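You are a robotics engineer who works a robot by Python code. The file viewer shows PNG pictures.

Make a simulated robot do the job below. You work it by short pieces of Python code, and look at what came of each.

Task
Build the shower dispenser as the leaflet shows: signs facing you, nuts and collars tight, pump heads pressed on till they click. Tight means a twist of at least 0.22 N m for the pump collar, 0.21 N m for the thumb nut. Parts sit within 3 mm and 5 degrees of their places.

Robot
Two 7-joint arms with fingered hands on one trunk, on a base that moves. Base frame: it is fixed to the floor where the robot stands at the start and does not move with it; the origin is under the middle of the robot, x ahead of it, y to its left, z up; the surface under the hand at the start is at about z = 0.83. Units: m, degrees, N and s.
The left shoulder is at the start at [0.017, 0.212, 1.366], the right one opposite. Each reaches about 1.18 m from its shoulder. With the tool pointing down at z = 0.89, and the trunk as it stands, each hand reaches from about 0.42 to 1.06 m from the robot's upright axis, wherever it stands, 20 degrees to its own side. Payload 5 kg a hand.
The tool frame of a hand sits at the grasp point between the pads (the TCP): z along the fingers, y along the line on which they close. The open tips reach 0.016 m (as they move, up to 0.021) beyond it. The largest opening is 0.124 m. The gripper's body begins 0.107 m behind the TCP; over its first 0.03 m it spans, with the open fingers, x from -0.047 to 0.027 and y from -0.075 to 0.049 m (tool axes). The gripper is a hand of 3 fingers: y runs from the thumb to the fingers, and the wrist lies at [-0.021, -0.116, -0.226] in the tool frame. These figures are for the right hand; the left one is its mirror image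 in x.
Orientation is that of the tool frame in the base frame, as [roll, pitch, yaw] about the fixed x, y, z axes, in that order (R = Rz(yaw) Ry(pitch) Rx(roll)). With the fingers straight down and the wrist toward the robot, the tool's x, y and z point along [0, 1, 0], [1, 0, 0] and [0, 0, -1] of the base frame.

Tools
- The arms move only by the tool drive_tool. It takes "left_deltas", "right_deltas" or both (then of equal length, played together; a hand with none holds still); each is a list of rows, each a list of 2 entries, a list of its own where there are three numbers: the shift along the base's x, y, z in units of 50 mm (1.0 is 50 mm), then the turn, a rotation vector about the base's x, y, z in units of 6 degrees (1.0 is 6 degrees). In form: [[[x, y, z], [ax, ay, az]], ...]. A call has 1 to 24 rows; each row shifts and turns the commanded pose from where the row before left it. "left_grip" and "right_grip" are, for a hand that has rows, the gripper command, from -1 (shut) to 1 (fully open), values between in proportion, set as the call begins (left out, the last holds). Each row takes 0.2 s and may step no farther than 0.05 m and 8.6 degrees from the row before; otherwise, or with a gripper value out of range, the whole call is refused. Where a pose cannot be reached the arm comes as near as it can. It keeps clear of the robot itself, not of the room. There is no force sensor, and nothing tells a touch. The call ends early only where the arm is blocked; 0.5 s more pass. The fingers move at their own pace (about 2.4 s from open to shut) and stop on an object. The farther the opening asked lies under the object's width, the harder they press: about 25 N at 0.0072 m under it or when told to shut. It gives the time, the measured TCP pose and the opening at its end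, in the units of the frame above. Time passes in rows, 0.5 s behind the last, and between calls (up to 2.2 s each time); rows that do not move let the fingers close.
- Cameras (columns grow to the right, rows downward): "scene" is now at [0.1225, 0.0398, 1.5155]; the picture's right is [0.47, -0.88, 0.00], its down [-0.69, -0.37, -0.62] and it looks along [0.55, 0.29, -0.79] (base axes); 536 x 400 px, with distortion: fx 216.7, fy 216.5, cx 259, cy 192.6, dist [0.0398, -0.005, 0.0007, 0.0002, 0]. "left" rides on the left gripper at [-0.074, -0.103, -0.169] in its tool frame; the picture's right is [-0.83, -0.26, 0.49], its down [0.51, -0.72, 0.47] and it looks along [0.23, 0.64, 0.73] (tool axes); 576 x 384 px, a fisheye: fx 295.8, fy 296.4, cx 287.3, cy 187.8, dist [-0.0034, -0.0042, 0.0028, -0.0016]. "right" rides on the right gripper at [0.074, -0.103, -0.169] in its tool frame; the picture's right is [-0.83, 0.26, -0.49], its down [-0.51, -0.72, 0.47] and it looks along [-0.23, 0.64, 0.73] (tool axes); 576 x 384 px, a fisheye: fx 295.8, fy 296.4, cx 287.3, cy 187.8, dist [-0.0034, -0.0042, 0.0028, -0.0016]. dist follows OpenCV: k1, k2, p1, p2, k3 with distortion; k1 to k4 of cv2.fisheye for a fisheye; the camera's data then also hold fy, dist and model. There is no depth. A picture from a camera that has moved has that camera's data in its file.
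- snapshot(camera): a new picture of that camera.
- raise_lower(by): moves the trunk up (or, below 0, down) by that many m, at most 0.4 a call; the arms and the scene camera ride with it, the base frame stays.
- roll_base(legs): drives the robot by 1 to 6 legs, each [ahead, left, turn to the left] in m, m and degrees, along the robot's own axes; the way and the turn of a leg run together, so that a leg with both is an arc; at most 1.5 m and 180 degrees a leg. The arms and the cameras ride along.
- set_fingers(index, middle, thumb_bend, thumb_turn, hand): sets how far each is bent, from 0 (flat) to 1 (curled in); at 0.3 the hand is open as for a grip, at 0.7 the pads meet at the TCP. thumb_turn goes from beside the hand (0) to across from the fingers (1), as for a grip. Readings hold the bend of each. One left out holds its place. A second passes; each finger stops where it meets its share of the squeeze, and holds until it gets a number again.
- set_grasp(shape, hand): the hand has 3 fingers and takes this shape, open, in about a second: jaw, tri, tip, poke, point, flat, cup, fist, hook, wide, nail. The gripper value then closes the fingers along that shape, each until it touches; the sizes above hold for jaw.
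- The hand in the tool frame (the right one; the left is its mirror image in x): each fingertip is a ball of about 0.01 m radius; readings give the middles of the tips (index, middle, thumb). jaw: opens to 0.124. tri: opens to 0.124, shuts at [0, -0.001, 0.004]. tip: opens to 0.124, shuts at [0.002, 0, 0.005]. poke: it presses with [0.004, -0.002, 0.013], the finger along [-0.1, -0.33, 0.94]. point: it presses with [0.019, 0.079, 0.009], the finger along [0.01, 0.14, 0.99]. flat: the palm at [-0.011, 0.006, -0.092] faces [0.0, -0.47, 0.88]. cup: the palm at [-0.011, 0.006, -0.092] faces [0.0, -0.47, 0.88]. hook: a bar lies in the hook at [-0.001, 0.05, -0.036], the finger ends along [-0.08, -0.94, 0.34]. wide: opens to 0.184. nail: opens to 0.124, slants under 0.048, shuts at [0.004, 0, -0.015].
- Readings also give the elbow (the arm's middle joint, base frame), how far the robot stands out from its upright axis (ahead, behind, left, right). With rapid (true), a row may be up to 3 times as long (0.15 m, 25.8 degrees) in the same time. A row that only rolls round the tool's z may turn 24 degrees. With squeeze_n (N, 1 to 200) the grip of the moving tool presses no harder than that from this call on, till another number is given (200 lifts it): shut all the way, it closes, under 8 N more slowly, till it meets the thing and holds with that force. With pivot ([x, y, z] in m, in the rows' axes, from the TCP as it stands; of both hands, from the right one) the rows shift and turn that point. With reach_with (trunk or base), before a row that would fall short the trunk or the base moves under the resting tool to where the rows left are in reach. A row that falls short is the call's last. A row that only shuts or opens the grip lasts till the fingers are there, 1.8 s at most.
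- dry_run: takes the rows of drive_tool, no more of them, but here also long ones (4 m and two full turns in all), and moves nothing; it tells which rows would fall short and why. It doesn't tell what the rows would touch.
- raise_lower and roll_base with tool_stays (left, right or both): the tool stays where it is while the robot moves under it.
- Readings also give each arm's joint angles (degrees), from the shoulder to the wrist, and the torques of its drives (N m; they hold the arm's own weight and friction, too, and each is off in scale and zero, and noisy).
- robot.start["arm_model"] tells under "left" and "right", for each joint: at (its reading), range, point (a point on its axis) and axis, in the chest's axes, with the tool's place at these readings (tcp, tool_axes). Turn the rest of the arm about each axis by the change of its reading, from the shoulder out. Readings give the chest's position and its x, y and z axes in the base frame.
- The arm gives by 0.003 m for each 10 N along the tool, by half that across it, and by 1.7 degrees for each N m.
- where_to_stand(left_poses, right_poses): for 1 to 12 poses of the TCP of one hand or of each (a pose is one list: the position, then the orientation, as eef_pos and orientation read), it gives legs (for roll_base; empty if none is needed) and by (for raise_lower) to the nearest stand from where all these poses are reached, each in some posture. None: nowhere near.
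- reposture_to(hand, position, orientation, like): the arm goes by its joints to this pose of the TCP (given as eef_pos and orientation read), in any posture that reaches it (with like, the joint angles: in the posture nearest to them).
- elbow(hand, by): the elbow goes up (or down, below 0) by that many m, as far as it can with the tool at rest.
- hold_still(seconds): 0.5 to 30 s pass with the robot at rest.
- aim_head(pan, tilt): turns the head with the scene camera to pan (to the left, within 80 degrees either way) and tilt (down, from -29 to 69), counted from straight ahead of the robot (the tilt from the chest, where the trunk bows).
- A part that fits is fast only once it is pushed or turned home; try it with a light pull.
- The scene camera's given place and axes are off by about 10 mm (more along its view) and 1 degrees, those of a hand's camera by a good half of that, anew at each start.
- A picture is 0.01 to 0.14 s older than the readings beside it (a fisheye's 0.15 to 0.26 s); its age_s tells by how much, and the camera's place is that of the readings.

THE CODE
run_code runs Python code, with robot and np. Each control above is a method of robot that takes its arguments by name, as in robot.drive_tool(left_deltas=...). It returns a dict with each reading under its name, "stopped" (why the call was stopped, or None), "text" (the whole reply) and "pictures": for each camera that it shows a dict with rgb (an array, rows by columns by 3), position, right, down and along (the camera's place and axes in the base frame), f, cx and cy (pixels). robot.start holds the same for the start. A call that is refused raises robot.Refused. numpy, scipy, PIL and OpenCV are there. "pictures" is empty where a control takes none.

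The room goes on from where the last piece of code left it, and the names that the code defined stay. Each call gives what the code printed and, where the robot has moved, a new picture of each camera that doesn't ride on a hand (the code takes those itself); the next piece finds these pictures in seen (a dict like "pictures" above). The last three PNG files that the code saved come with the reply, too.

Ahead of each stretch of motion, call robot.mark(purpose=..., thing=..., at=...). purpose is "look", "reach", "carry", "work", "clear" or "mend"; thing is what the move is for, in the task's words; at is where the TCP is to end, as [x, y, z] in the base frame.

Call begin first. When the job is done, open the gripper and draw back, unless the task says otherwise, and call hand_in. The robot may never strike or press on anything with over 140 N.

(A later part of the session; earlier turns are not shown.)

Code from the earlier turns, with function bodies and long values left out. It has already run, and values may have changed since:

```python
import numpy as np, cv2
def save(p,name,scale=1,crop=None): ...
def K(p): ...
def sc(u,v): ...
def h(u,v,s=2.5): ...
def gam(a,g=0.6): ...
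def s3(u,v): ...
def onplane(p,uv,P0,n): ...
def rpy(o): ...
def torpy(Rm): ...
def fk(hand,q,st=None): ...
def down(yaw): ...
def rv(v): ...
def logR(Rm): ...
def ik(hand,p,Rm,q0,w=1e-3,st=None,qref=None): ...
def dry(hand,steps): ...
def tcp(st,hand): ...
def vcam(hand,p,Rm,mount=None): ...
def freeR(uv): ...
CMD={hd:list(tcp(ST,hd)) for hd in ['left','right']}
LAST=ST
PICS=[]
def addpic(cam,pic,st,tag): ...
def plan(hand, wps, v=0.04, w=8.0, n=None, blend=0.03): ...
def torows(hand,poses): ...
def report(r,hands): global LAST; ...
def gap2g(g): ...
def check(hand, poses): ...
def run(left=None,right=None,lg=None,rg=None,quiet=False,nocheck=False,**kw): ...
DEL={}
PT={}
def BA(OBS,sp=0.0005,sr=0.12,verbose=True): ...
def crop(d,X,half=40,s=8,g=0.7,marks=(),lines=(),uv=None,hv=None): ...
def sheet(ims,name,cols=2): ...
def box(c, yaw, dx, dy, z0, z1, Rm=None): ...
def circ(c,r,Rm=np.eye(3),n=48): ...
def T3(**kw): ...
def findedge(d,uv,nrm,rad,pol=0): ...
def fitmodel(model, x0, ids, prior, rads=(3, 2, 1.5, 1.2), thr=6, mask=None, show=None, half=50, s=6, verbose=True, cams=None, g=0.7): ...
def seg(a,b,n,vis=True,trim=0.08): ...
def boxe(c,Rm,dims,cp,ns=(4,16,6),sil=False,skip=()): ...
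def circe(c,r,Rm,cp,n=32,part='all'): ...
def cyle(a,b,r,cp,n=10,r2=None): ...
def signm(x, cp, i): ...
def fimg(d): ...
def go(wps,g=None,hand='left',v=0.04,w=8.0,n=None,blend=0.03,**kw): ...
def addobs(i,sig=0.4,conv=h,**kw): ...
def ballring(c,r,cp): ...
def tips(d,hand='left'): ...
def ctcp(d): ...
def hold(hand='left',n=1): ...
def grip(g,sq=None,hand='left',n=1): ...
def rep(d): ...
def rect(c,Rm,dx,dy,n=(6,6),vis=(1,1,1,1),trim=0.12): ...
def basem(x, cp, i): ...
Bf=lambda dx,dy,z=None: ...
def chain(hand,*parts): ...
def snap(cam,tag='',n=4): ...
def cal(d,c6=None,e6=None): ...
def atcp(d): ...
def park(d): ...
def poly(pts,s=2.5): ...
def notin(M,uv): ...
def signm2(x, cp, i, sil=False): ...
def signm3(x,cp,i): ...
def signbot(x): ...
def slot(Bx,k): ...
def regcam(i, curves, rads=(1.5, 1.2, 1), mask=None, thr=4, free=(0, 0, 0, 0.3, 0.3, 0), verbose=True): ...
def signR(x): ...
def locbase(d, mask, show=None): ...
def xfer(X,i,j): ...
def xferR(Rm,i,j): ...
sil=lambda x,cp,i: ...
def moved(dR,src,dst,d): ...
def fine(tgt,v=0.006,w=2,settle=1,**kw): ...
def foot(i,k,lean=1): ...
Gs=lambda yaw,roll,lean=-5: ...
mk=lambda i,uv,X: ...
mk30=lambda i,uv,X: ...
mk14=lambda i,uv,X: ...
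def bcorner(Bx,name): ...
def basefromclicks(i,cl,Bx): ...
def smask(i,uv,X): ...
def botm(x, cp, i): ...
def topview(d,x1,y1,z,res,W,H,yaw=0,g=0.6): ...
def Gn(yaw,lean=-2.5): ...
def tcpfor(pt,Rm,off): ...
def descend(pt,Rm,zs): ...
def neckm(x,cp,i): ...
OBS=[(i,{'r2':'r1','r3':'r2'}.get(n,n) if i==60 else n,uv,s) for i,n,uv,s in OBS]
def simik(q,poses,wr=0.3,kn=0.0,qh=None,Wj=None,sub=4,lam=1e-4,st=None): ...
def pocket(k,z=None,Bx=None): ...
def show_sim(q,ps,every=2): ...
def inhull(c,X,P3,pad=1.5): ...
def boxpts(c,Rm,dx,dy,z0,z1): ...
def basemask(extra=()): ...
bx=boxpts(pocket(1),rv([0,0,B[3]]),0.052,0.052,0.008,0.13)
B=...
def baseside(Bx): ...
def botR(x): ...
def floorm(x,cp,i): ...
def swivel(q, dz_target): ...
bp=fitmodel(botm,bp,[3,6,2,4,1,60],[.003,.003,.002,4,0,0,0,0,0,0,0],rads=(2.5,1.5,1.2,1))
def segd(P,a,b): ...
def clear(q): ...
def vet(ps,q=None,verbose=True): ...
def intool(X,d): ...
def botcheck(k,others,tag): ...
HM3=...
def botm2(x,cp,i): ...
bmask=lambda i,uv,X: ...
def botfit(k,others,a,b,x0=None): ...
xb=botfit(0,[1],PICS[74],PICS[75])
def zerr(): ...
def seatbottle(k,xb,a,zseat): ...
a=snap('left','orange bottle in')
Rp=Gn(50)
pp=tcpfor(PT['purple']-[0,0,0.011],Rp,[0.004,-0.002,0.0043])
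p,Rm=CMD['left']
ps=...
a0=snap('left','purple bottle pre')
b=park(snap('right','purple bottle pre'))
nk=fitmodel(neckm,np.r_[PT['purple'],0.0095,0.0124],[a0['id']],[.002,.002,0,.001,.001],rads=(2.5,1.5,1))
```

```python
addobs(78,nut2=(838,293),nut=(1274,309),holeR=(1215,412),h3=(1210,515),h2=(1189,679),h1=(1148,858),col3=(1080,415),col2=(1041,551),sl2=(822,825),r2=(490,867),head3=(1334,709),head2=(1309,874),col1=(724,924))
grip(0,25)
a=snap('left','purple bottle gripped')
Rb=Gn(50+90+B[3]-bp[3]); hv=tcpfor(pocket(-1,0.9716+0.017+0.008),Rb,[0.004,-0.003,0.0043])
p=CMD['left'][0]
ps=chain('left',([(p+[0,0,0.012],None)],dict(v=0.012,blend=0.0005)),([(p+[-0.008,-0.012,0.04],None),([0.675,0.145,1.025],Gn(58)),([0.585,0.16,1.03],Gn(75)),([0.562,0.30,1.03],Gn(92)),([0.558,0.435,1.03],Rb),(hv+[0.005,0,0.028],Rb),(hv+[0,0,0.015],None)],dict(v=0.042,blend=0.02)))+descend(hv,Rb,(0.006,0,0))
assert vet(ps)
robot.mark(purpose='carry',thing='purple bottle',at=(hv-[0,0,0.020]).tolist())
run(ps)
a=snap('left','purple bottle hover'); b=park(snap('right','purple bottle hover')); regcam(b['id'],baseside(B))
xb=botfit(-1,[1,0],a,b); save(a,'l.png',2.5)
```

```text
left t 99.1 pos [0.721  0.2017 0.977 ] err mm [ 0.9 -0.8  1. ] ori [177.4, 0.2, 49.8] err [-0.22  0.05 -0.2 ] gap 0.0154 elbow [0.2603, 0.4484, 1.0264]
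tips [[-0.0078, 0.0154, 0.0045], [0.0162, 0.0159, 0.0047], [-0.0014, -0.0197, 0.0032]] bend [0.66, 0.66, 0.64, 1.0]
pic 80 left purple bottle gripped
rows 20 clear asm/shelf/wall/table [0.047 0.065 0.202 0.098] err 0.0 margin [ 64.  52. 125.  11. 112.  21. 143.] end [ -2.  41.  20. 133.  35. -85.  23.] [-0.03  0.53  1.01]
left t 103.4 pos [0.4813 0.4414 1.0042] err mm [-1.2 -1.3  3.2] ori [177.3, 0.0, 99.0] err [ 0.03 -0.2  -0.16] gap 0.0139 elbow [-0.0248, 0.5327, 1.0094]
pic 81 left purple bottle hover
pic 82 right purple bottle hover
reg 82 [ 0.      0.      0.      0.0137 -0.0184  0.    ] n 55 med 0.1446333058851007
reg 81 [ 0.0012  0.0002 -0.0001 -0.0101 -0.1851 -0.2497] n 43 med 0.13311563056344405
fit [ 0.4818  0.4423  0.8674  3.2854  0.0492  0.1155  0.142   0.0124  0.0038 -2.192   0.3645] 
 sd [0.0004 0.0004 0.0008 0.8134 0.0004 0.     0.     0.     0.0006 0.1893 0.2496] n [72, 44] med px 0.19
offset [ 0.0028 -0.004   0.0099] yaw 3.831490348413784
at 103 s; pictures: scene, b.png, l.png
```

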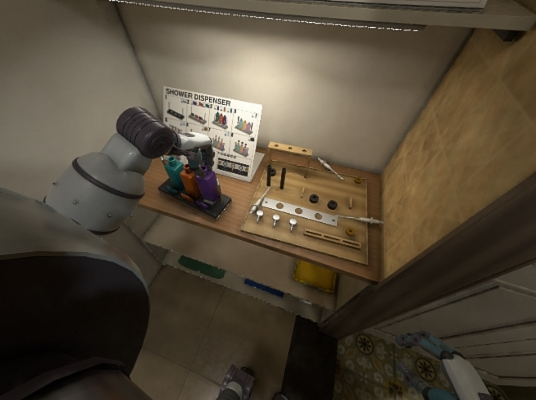

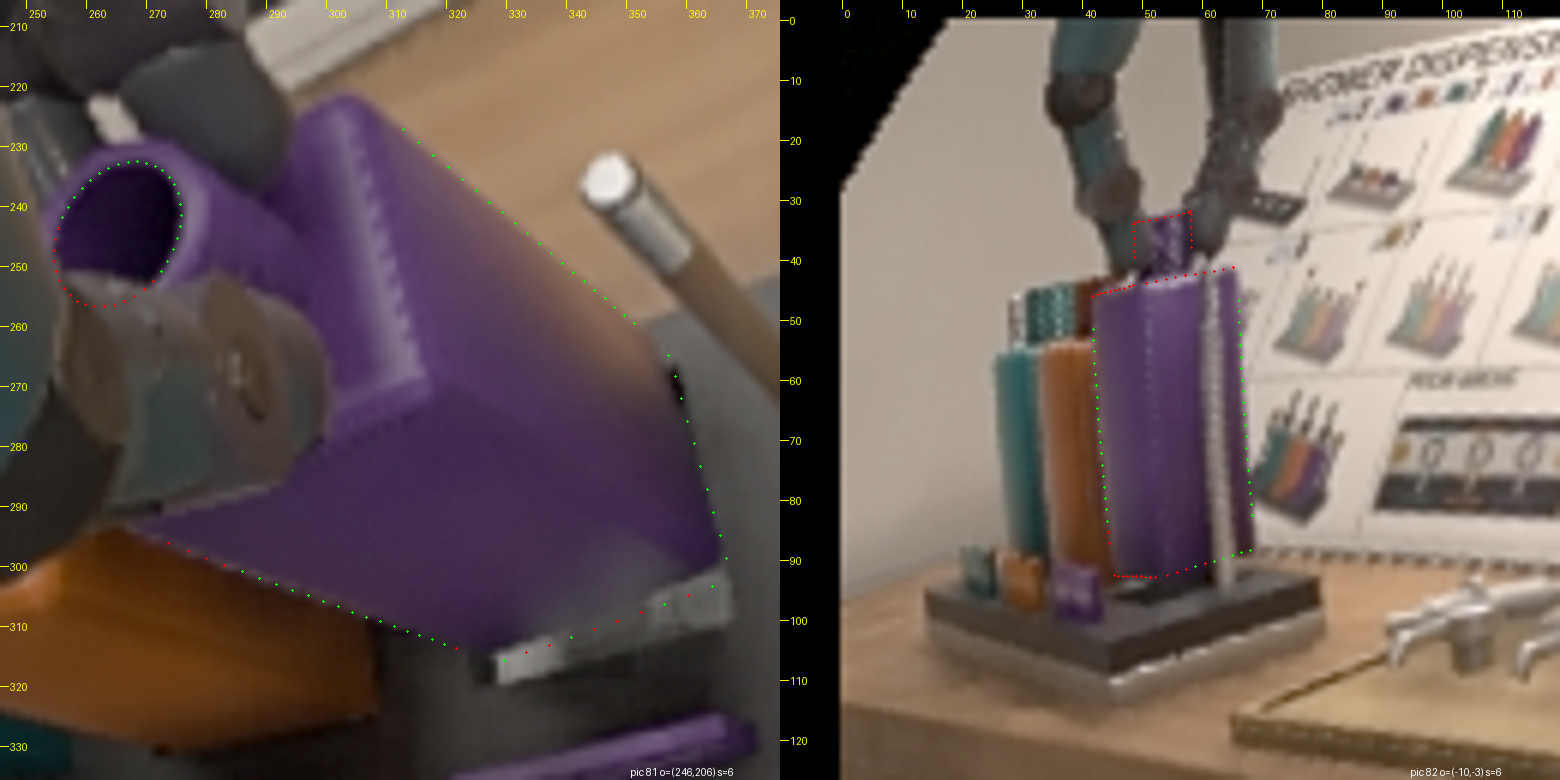

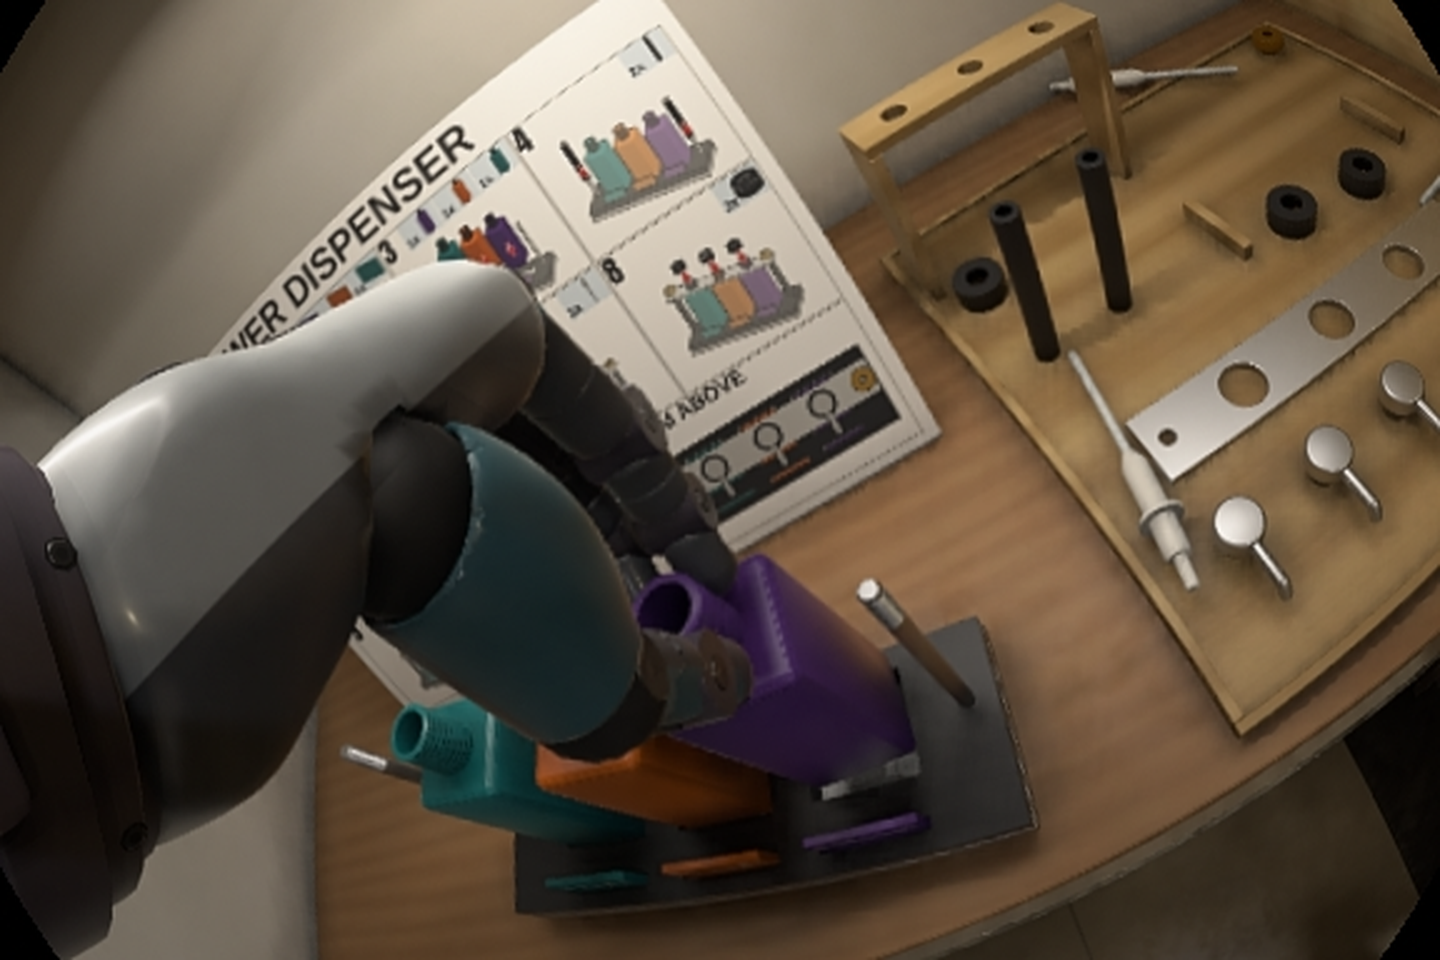

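```python
pr=[.003,.003,.002,3,0.0003,0,0,0,0.0005,2,2]
x0=xb.copy(); x0[0]+=0.003; x0[3]+=2
xb=fitmodel(botm2,x0,[81,82],pr,rads=(2,1.5,1.2,1),mask=bmask,show='b.png',half=65,s=6,g=0.5); print(xb[:3]-pocket(-1),xb[3]-B[3])
i1=crop(PICS[81],pocket(-1)+[-0.02,0,0.01],35,11,g=0.5,lines=[l[0] for l in rect(pocket(-1),rv([0,0,B[3]]),B[7],B[7],trim=0)]+[l[0] for l in rect(xb[:3],botR(xb),xb[4],xb[4],trim=0)])
sheet([i1,crop(PICS[81],pocket(-1)+[-0.02,0,0.01],35,11,g=0.5)],'a.png')
```

```text
fit [ 0.4818  0.4421  0.8678  4.1643  0.0492  0.1155  0.142   0.0124  0.0039 -2.1465  0.2366] 
 sd [0.0004 0.0004 0.0007 0.9426 0.0002 0.     0.     0.     0.0004 0.1956 0.2397] n [68, 44] med px 0.15
[ 0.0028 -0.0042  0.0103] 4.71035720182124
at 103 s; pictures: b.png, a.png
```

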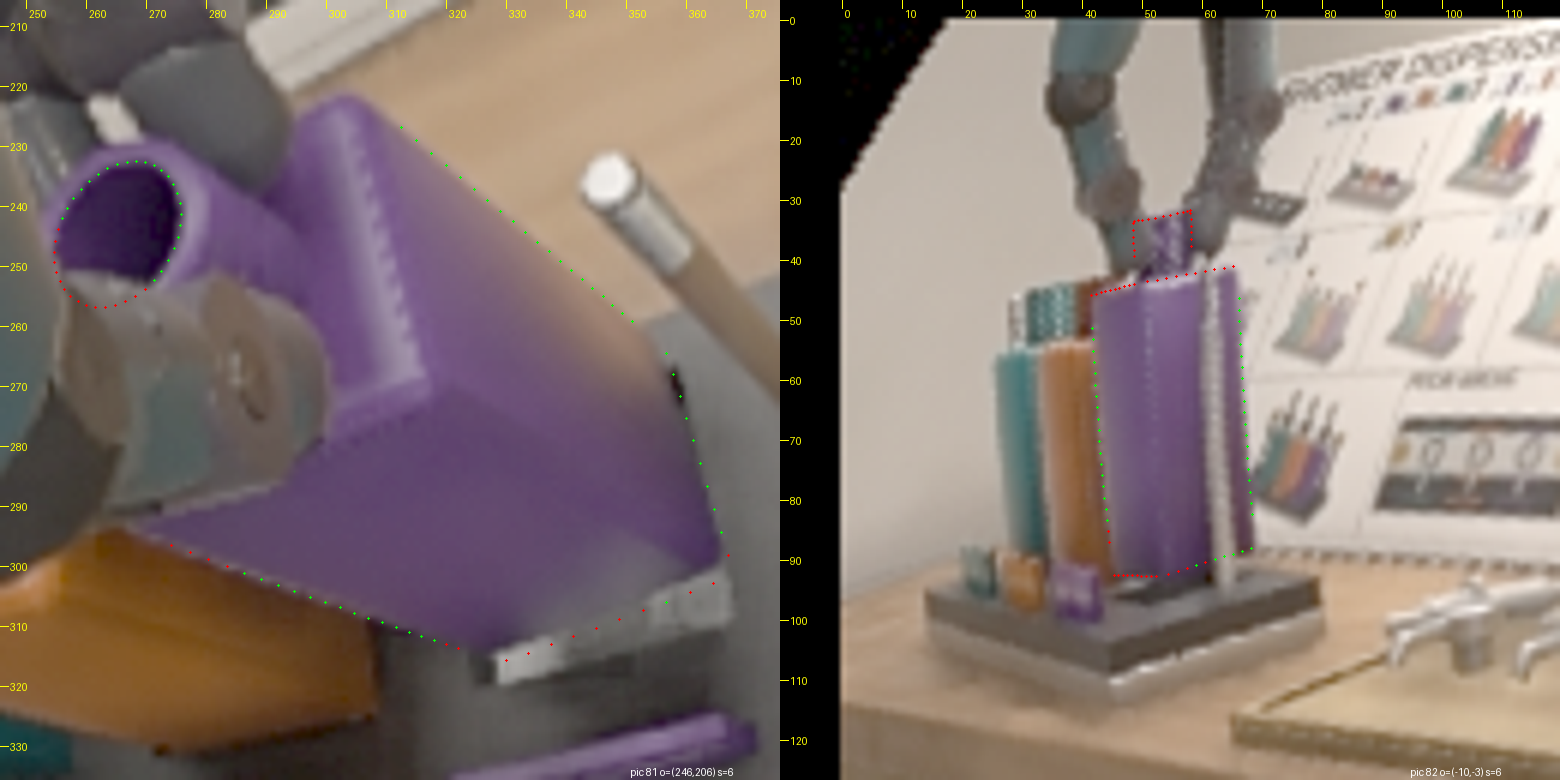

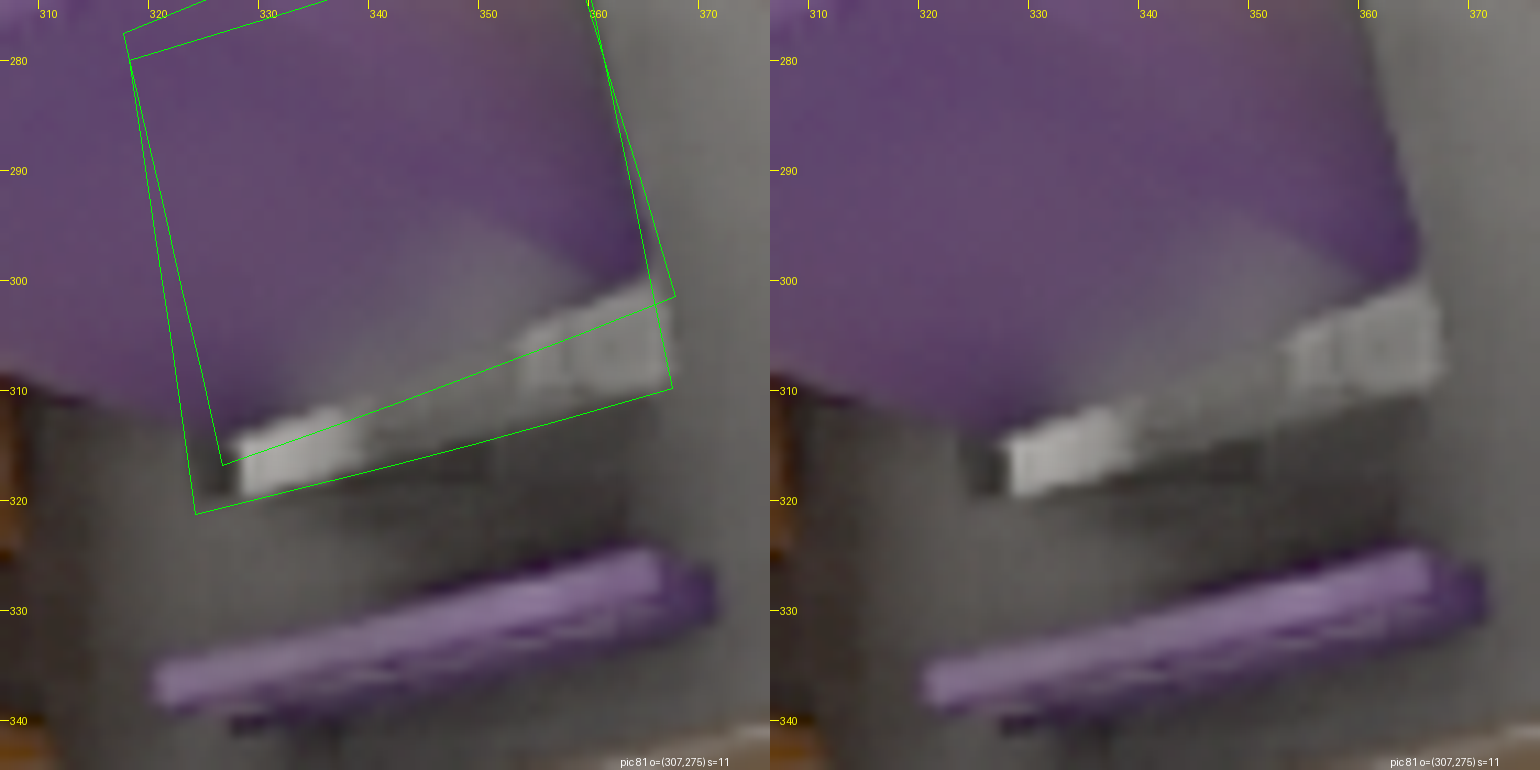

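```python
for dx,dz in ((0.0025,0),(0.001,0.003)):
    x0=xb.copy(); x0[0]+=dx; x0[2]+=dz; x0[10]-=np.degrees((dx+0.55*dz)/0.142); x0[9]-=np.degrees(0.3*dz/0.142)*-1*0
    x1=fitmodel(botm2,x0,[81,82],pr,rads=(1.2,1.2,1),mask=bmask,show='b.png',half=65,s=6,g=0.5,thr=4); print(x1[:3]-pocket(-1),x1[3]-B[3])
    x2=fitmodel(botm2,x0,[81],[.003,.003,.001,3,0,0,0,0,0,2,2],rads=(1.2,1.2,1),mask=bmask,thr=4); print(x2[:3]-pocket(-1),x2[3]-B[3])
```

```text
fit [ 0.4829  0.4424  0.8715  5.6474  0.049   0.1155  0.142   0.0124  0.0039 -1.122  -1.2567] 
 sd [0.0003 0.0003 0.0007 0.5241 0.0003 0.     0.     0.     0.0005 0.1563 0.1717] n [76, 43] med px 0.14
[ 0.0038 -0.0038  0.014 ] 6.193439716551946
fit [ 0.4834  0.4429  0.8697  5.5998  0.0492  0.1155  0.142   0.0124  0.0039 -1.348  -0.9785] 
 sd [0.0002 0.0002 0.0007 0.5455 0.     0.     0.     0.     0.     0.159  0.1804] n [76] med px 0.13
[ 0.0044 -0.0033  0.0122] 6.145849306824478
fit [ 0.4828  0.4424  0.8716  5.6357  0.049   0.1155  0.142   0.0124  0.0039 -1.1163 -1.2653] 
 sd [0.0003 0.0004 0.0006 0.5264 0.0003 0.     0.     0.     0.0005 0.157  0.1701] n [77, 41] med px 0.13
[ 0.0038 -0.0038  0.0141] 6.181736720440825
fit [ 0.4833  0.4429  0.8701  5.6756  0.0492  0.1155  0.142   0.0124  0.0039 -1.2777 -1.0664] 
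 sd [0.0002 0.0002 0.0006 0.5383 0.     0.     0.     0.     0.     0.1512 0.1678] n [76] med px 0.12
[ 0.0043 -0.0034  0.0126] 6.221650686466297
at 103 s; pictures: b.png
```

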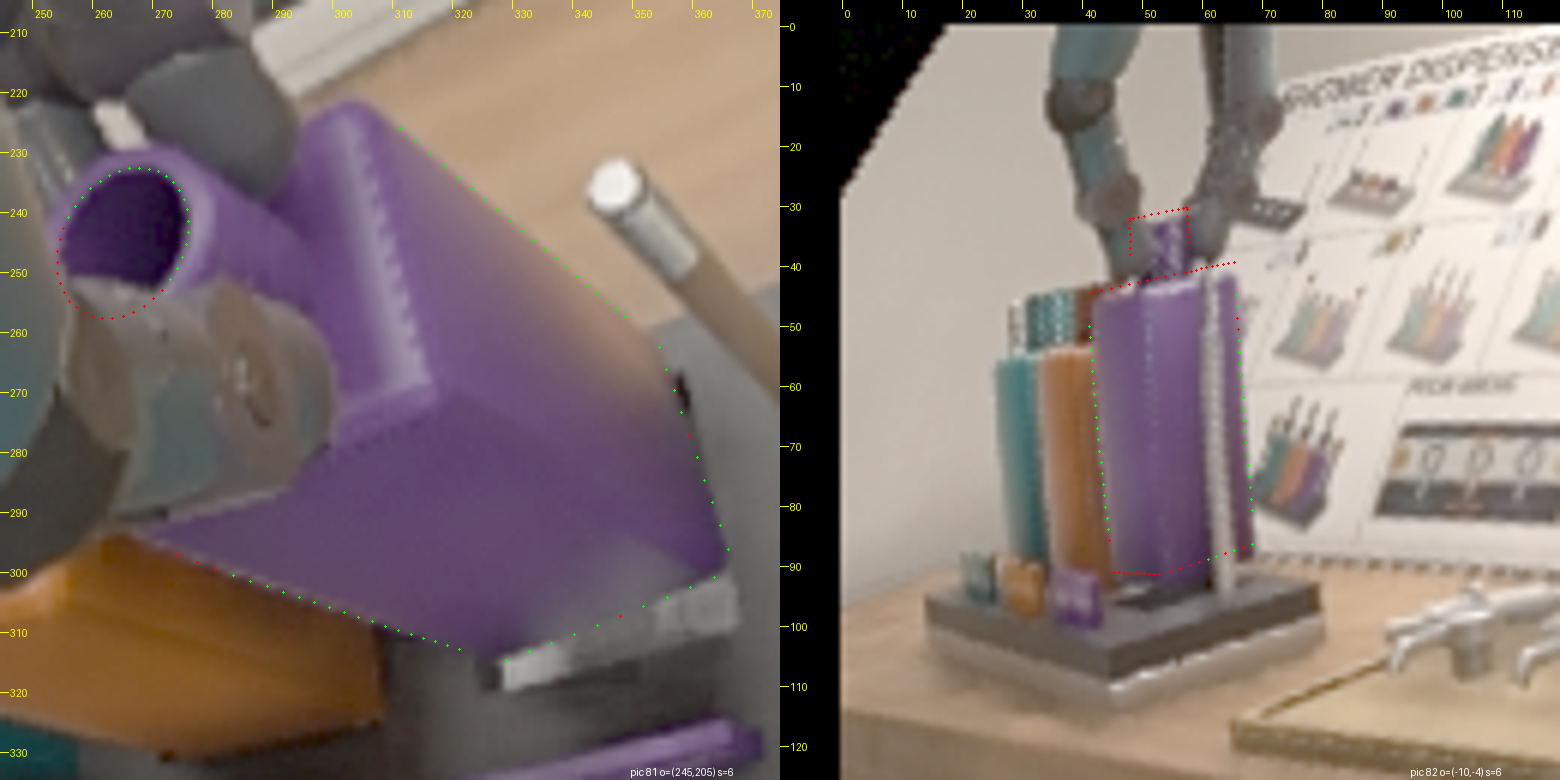

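```python
xb=x2.copy(); xb[:3]=pocket(-1)+[0.0046,-0.0031,0.0115]; xb[10]=-0.8
dR=rv([0,0,B[3]])@botR(xb).T
tp,tR=moved(dR,xb[:3],pocket(-1,xb[2]),PICS[81])
run(plan('left',[(tp,tR)],v=0.004,w=3,blend=0.0005)+descend(tp,tR,(-0.003,-0.006,-0.006)))
a=snap('left','purple bottle low'); b=park(snap('right','purple bottle low')); regcam(b['id'],baseside(B))
x0=np.r_[pocket(-1,B[2]+0.0055),B[3],0.049,0.1155,0.142,0.0124,0.0039,0,0]
xb=botfit(-1,[1,0],a,b,x0)
crop(a,pocket(-1)+[-0.01,0,0.005],35,11,g=0.5,lines=[l[0] for l in rect(pocket(-1),rv([0,0,B[3]]),B[7],B[7],trim=0)]).save('a.png')
```

```text
left t 104.7 pos [0.4795 0.4417 0.9964] err mm [ 0.2 -1.1  1.4] ori [178.2, -1.4, 92.7] err [ 0.01  0.11 -0.23] gap 0.0139 elbow [-0.0317, 0.5442, 1.0223]
pic 83 left purple bottle low
pic 84 right purple bottle low
reg 84 [ 0.      0.      0.      0.0202 -0.0105  0.    ] n 54 med 0.14280233319497598
reg 83 [ 0.0018  0.0001 -0.0001 -0.0484 -0.2922 -0.1428] n 47 med 0.3543861617161249
fit [ 0.4778  0.4455  0.8616 -1.31    0.0491  0.1155  0.142   0.0124  0.0039 -0.7019  1.0714] 
 sd [0.0003 0.0004 0.0003 0.7367 0.0002 0.     0.     0.     0.0004 0.1589 0.1364] n [79, 60] med px 0.14
offset [-0.0013 -0.0008  0.0041] yaw -0.7638963669212512
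at 105 s; pictures: scene, b.png, a.png
```

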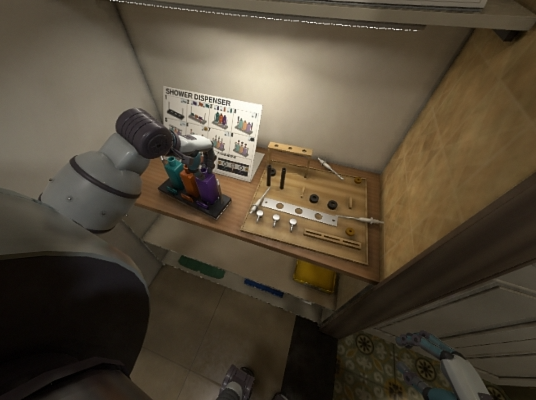

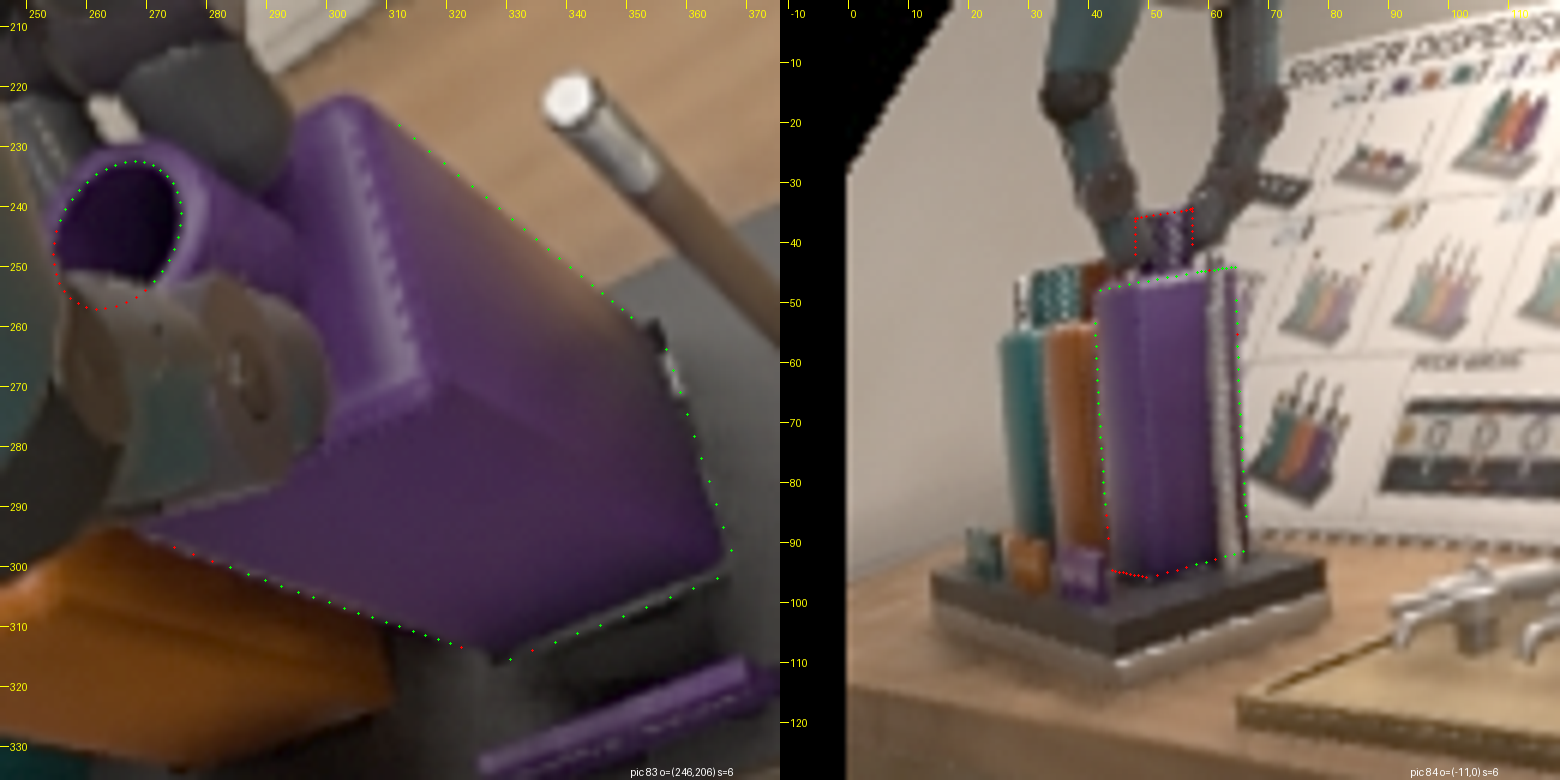

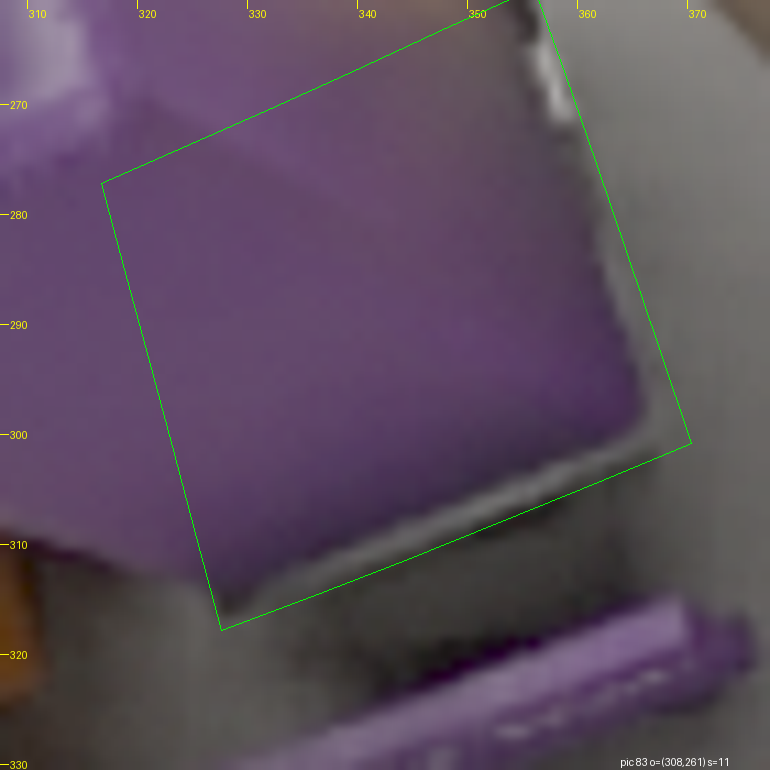

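```python
tp,tR=CMD['left']; tp=tp+[0.0002,0.0002,0]
run(descend(tp,tR,(-0.003,-0.006,-0.0085,-0.0085)))
if zerr()<0.0038:
    p,Rm=CMD['left']; run([(np.r_[p[:2],z],Rm) for z in np.linspace(p[2],0.9798,4)[1:]]+[(np.r_[p[:2],0.9798],Rm)])
a=snap('left','purple bottle in'); b=park(snap('right','purple bottle in'))
sheet([crop(a,pocket(-1)+[-0.02,0,0.01],45,8,g=0.5),crop(b,pocket(-1)+[0,0,0.06],45,8)],'a.png')
```

```text
left t 105.8 pos [0.4793 0.4424 0.9876] err mm [-0.2 -0.6  1.1] ori [178.1, -1.4, 92.7] err [ 0.01  0.01 -0.23] gap 0.0139 elbow [-0.0328, 0.5373, 1.0185]
left t 107.1 pos [0.4784 0.4413 0.9831] err mm [-1.1 -1.7  3.3] ori [178.1, -1.4, 92.7] err [ 0.01  0.01 -0.23] gap 0.015 elbow [-0.0394, 0.5342, 1.0192]
pic 85 left purple bottle in
pic 86 right purple bottle in
at 107 s; pictures: scene, a.png
```

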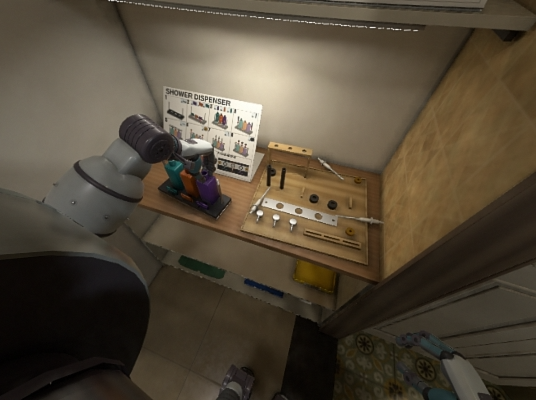

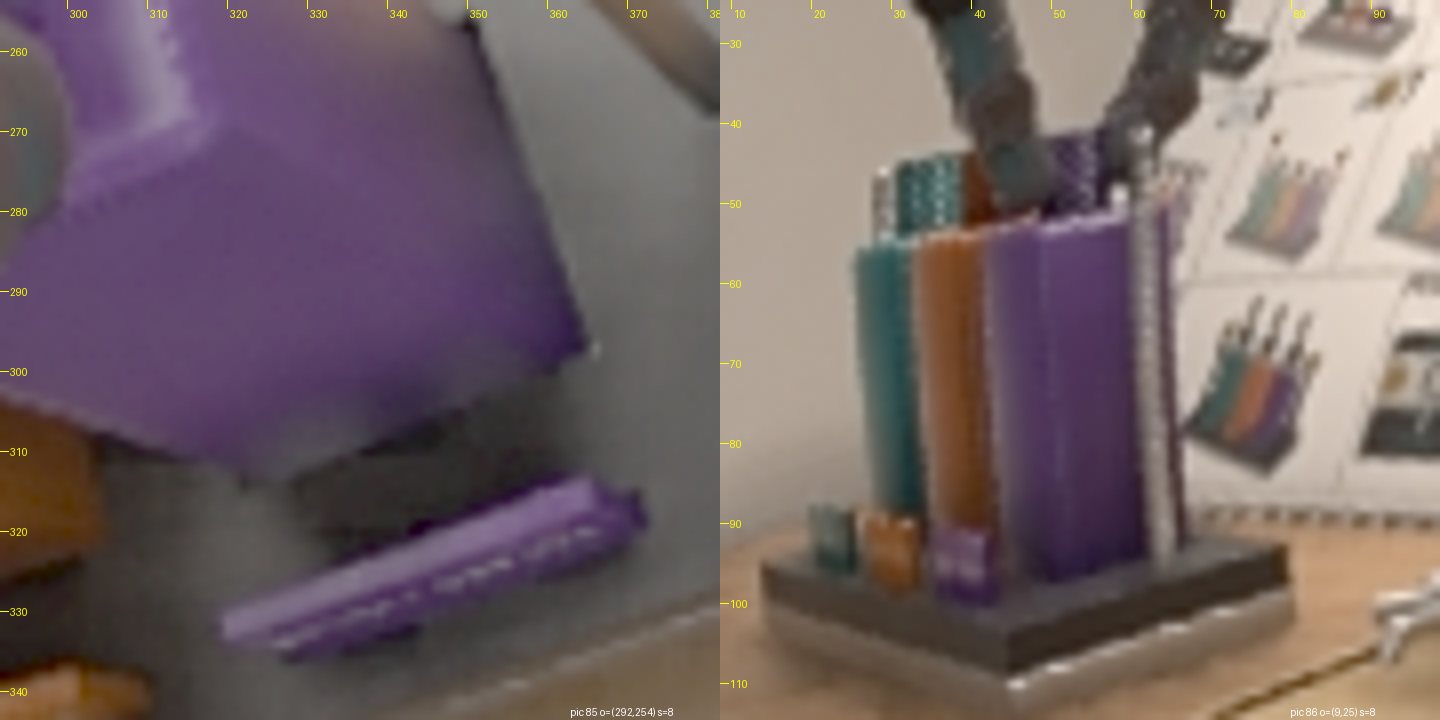

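```python
robot.mark(purpose='clear',thing='purple bottle',at=[0.479,0.443,1.03])
grip(0.042)
a=snap('left','purple bottle released'); b=park(snap('right','purple bottle released')); regcam(b['id'],baseside(B))
addobs(81,lBR=(943,433),r1=(893,110),r2=(970,67),r3=(1041,27),sl1=(1004,210),sl2=(1089,157),col1=(976,274),col2=(1291,200),col3=(1362,163),nut2=(1269,32),holeL=(1168,436),h1=(1243,384),h2=(1331,318),h3=(1403,260),head1=(1239,520),head2=(1329,449),head3=(1403,383),nBR=(977,617),nFR=(1036,825),nFL=(515,911),nrodR=(869,589))
DEL.pop(81,None)
BA(OBS,sp=0.0007,sr=0.1,verbose=False)
def tubem(x,cp,i):
    # top x,y,z, rout, rin, length, tiltx, tilty
    Rm=rv([x[6],x[7],0]); top=np.array(x[:3]); bot=top-Rm[:,2]*x[5]
    L=cyle(bot+Rm[:,2]*0.003,top-Rm[:,2]*0.003,x[3],cp,20)+[circe(top,x[3],Rm,cp,20,'far'),circe(bot,x[3],Rm,cp,20,'near')]
    e=circe(top,x[4],Rm,cp,20); v=cp-top; L.append((e[0],e[1],e[2]&(v@Rm[:,2]/np.linalg.norm(v)>0.5)))
    return L
s1=fitmodel(tubem,np.r_[PT['sl1'],0.007,0.0045,0.1035,0,0],[1,3,81,66,34,51],[.002,.002,.002,.001,.001,.002,0,0],rads=(2,1.2,1),show='a.png',half=45,s=5)
s2=fitmodel(tubem,np.r_[PT['sl2'],0.007,0.0045,0.1035,0,0],[1,3,81,78,2,6],[.002,.002,.002,.001,.001,.002,0,0],rads=(2,1.2,1),show='b.png',half=45,s=5)
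B=fitmodel(basem,B,[66],[.003,.003,.002,1]+[0]*8,rads=(2,1.5,1.2,1),thr=4,mask=basemask([bx]))
def rodm(x,cp,i):
    top=np.array(x[:3]); bot=np.r_[x[:2],B[2]]
    return cyle(bot+[0,0,0.003],top-[0,0,0.003],x[3],cp,24)+[circe(top,x[3],np.eye(3),cp,20,'far'),circe(bot,x[3],np.eye(3),cp,16,'near')]
rR=fitmodel(rodm,np.r_[PT['nrodR'],0.004],[51,66,81],[.002,.002,.002,.001],rads=(2,1.2,1),show='c.png',half=60,s=5)
print(rv([0,0,-B[3]])@(rR[:3]-B[:3]))
```

```text
left t 108.5 pos [0.4782 0.4411 0.9808] err mm [-1.3 -1.9  1. ] ori [178.1, -1.4, 92.7] err [ 0.01  0.01 -0.23] gap 0.0438 elbow [-0.0394, 0.5342, 1.0192]
tips [[-0.0097, 0.0308, 0.0039], [0.0157, 0.0323, 0.0046], [0.0002, -0.0322, 0.0035]] bend [0.57, 0.56, 0.56, 1.0]
pic 87 left purple bottle released
pic 88 right purple bottle released
reg 88 [ 0.      0.      0.      0.0379 -0.0058  0.    ] n 57 med 0.1587115540897876
scene [-0.0008 -0.0005  0.0121  0.5947 -0.4404 -0.1376] sd [0.0039 0.0052 0.0025 0.3682 0.2678 0.1583]
left [ 0.0035 -0.0002 -0.0066 -0.2275 -0.0044 -0.1851] sd [0.0013 0.0013 0.0016 0.0879 0.0883 0.0675]
right [ 0.0022 -0.0061 -0.0017  0.0378  0.0609  0.8268] sd [0.0017 0.0019 0.0019 0.1727 0.1706 0.1186]
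0 rms 0.26 [ 0.      0.     -0.      0.0049 -0.0038  0.0037] []
1 rms 0.32 [ 0.0003 -0.0005 -0.0003 -0.0514  0.0184  0.0308] []
2 rms 0.28 [-0.0006 -0.      0.      0.0187  0.0891  0.0012] []
3 rms 0.3 [ 0.      0.0002 -0.0007 -0.0246 -0.0162  0.0251] []
4 rms 0.4 [ 0.0005  0.0002 -0.0002 -0.02   -0.02    0.0277] []
6 rms 0.38 [-0.0006 -0.0004  0.     -0.0608  0.0168 -0.0317] [('teal', [-0.3, -1.0])]
7 rms 0.16 [ 0.0001 -0.0003  0.0002  0.0422 -0.0337 -0.0643] []
9 rms 0.28 [-0.0001 -0.0002  0.0002 -0.0047 -0.005  -0.0427] []
14 rms 0.22 [ 0.0003  0.0004 -0.0004  0.042   0.0223  0.046 ] []
26 rms 0.38 [ 0.0002 -0.0001 -0.0004 -0.0255 -0.0395  0.0374] []
34 rms 0.34 [-0.0002  0.0001  0.      0.0369 -0.0529 -0.061 ] [('lBR', [0.4, -1.0])]
51 rms 0.24 [-0.0005 -0.0008  0.0001  0.0185 -0.0674  0.0183] []
60 rms 0.27 [-0.0001  0.0007  0.001   0.1133  0.0327  0.0165] []
63 rms 0.35 [-0.0004  0.0004 -0.0002  0.0332 -0.0676  0.1242] []
66 rms 0.44 [ 0.0001  0.0003  0.0014 -0.0384  0.074  -0.0874] [('nFR', [1.1, 0.2]), ('nFL', [-1.3, -0.8])]
78 rms 11.59 [ 0.     -0.0006  0.0004 -0.0204  0.0307 -0.1901] [('r2', [20.5, -55.4])]
81 rms 0.43 [ 0.0009  0.0003 -0.0007  0.0041  0.0482  0.1164] [('nFR', [-1.6, -0.5]), ('nFL', [0.2, 1.2])]
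fit [0.656  0.291  0.9442 0.0076 0.0041 0.1063 0.     0.    ] 
 sd [0.0001 0.0001 0.0002 0.     0.0001 0.0002 0.     0.    ] n [80, 80, 75, 59, 54, 59] med px 0.11
fit [0.6672 0.237  0.9442 0.0074 0.0042 0.107  0.     0.    ] 
 sd [0.0001 0.0001 0.0002 0.0001 0.0001 0.0003 0.     0.    ] n [73, 71, 72, 79, 74, 77] med px 0.22
fit [ 0.4801  0.5178  0.8576 -0.5263  0.2776  0.0981 -0.0118  0.0517  0.0719 -0.0479  0.0516  0.0055] 
 sd [0.0001 0.0001 0.0003 0.0545 0.     0.     0.     0.     0.     0.     0.     0.    ] n [129] med px 0.08
fit [0.479  0.3926 0.9847 0.0039] 
 sd [0.0001 0.     0.0002 0.    ] n [61, 65, 65] med px 0.16
[ 0.0001 -0.1252  0.127 ]
at 109 s; pictures: scene, a.png, b.png, c.png
```

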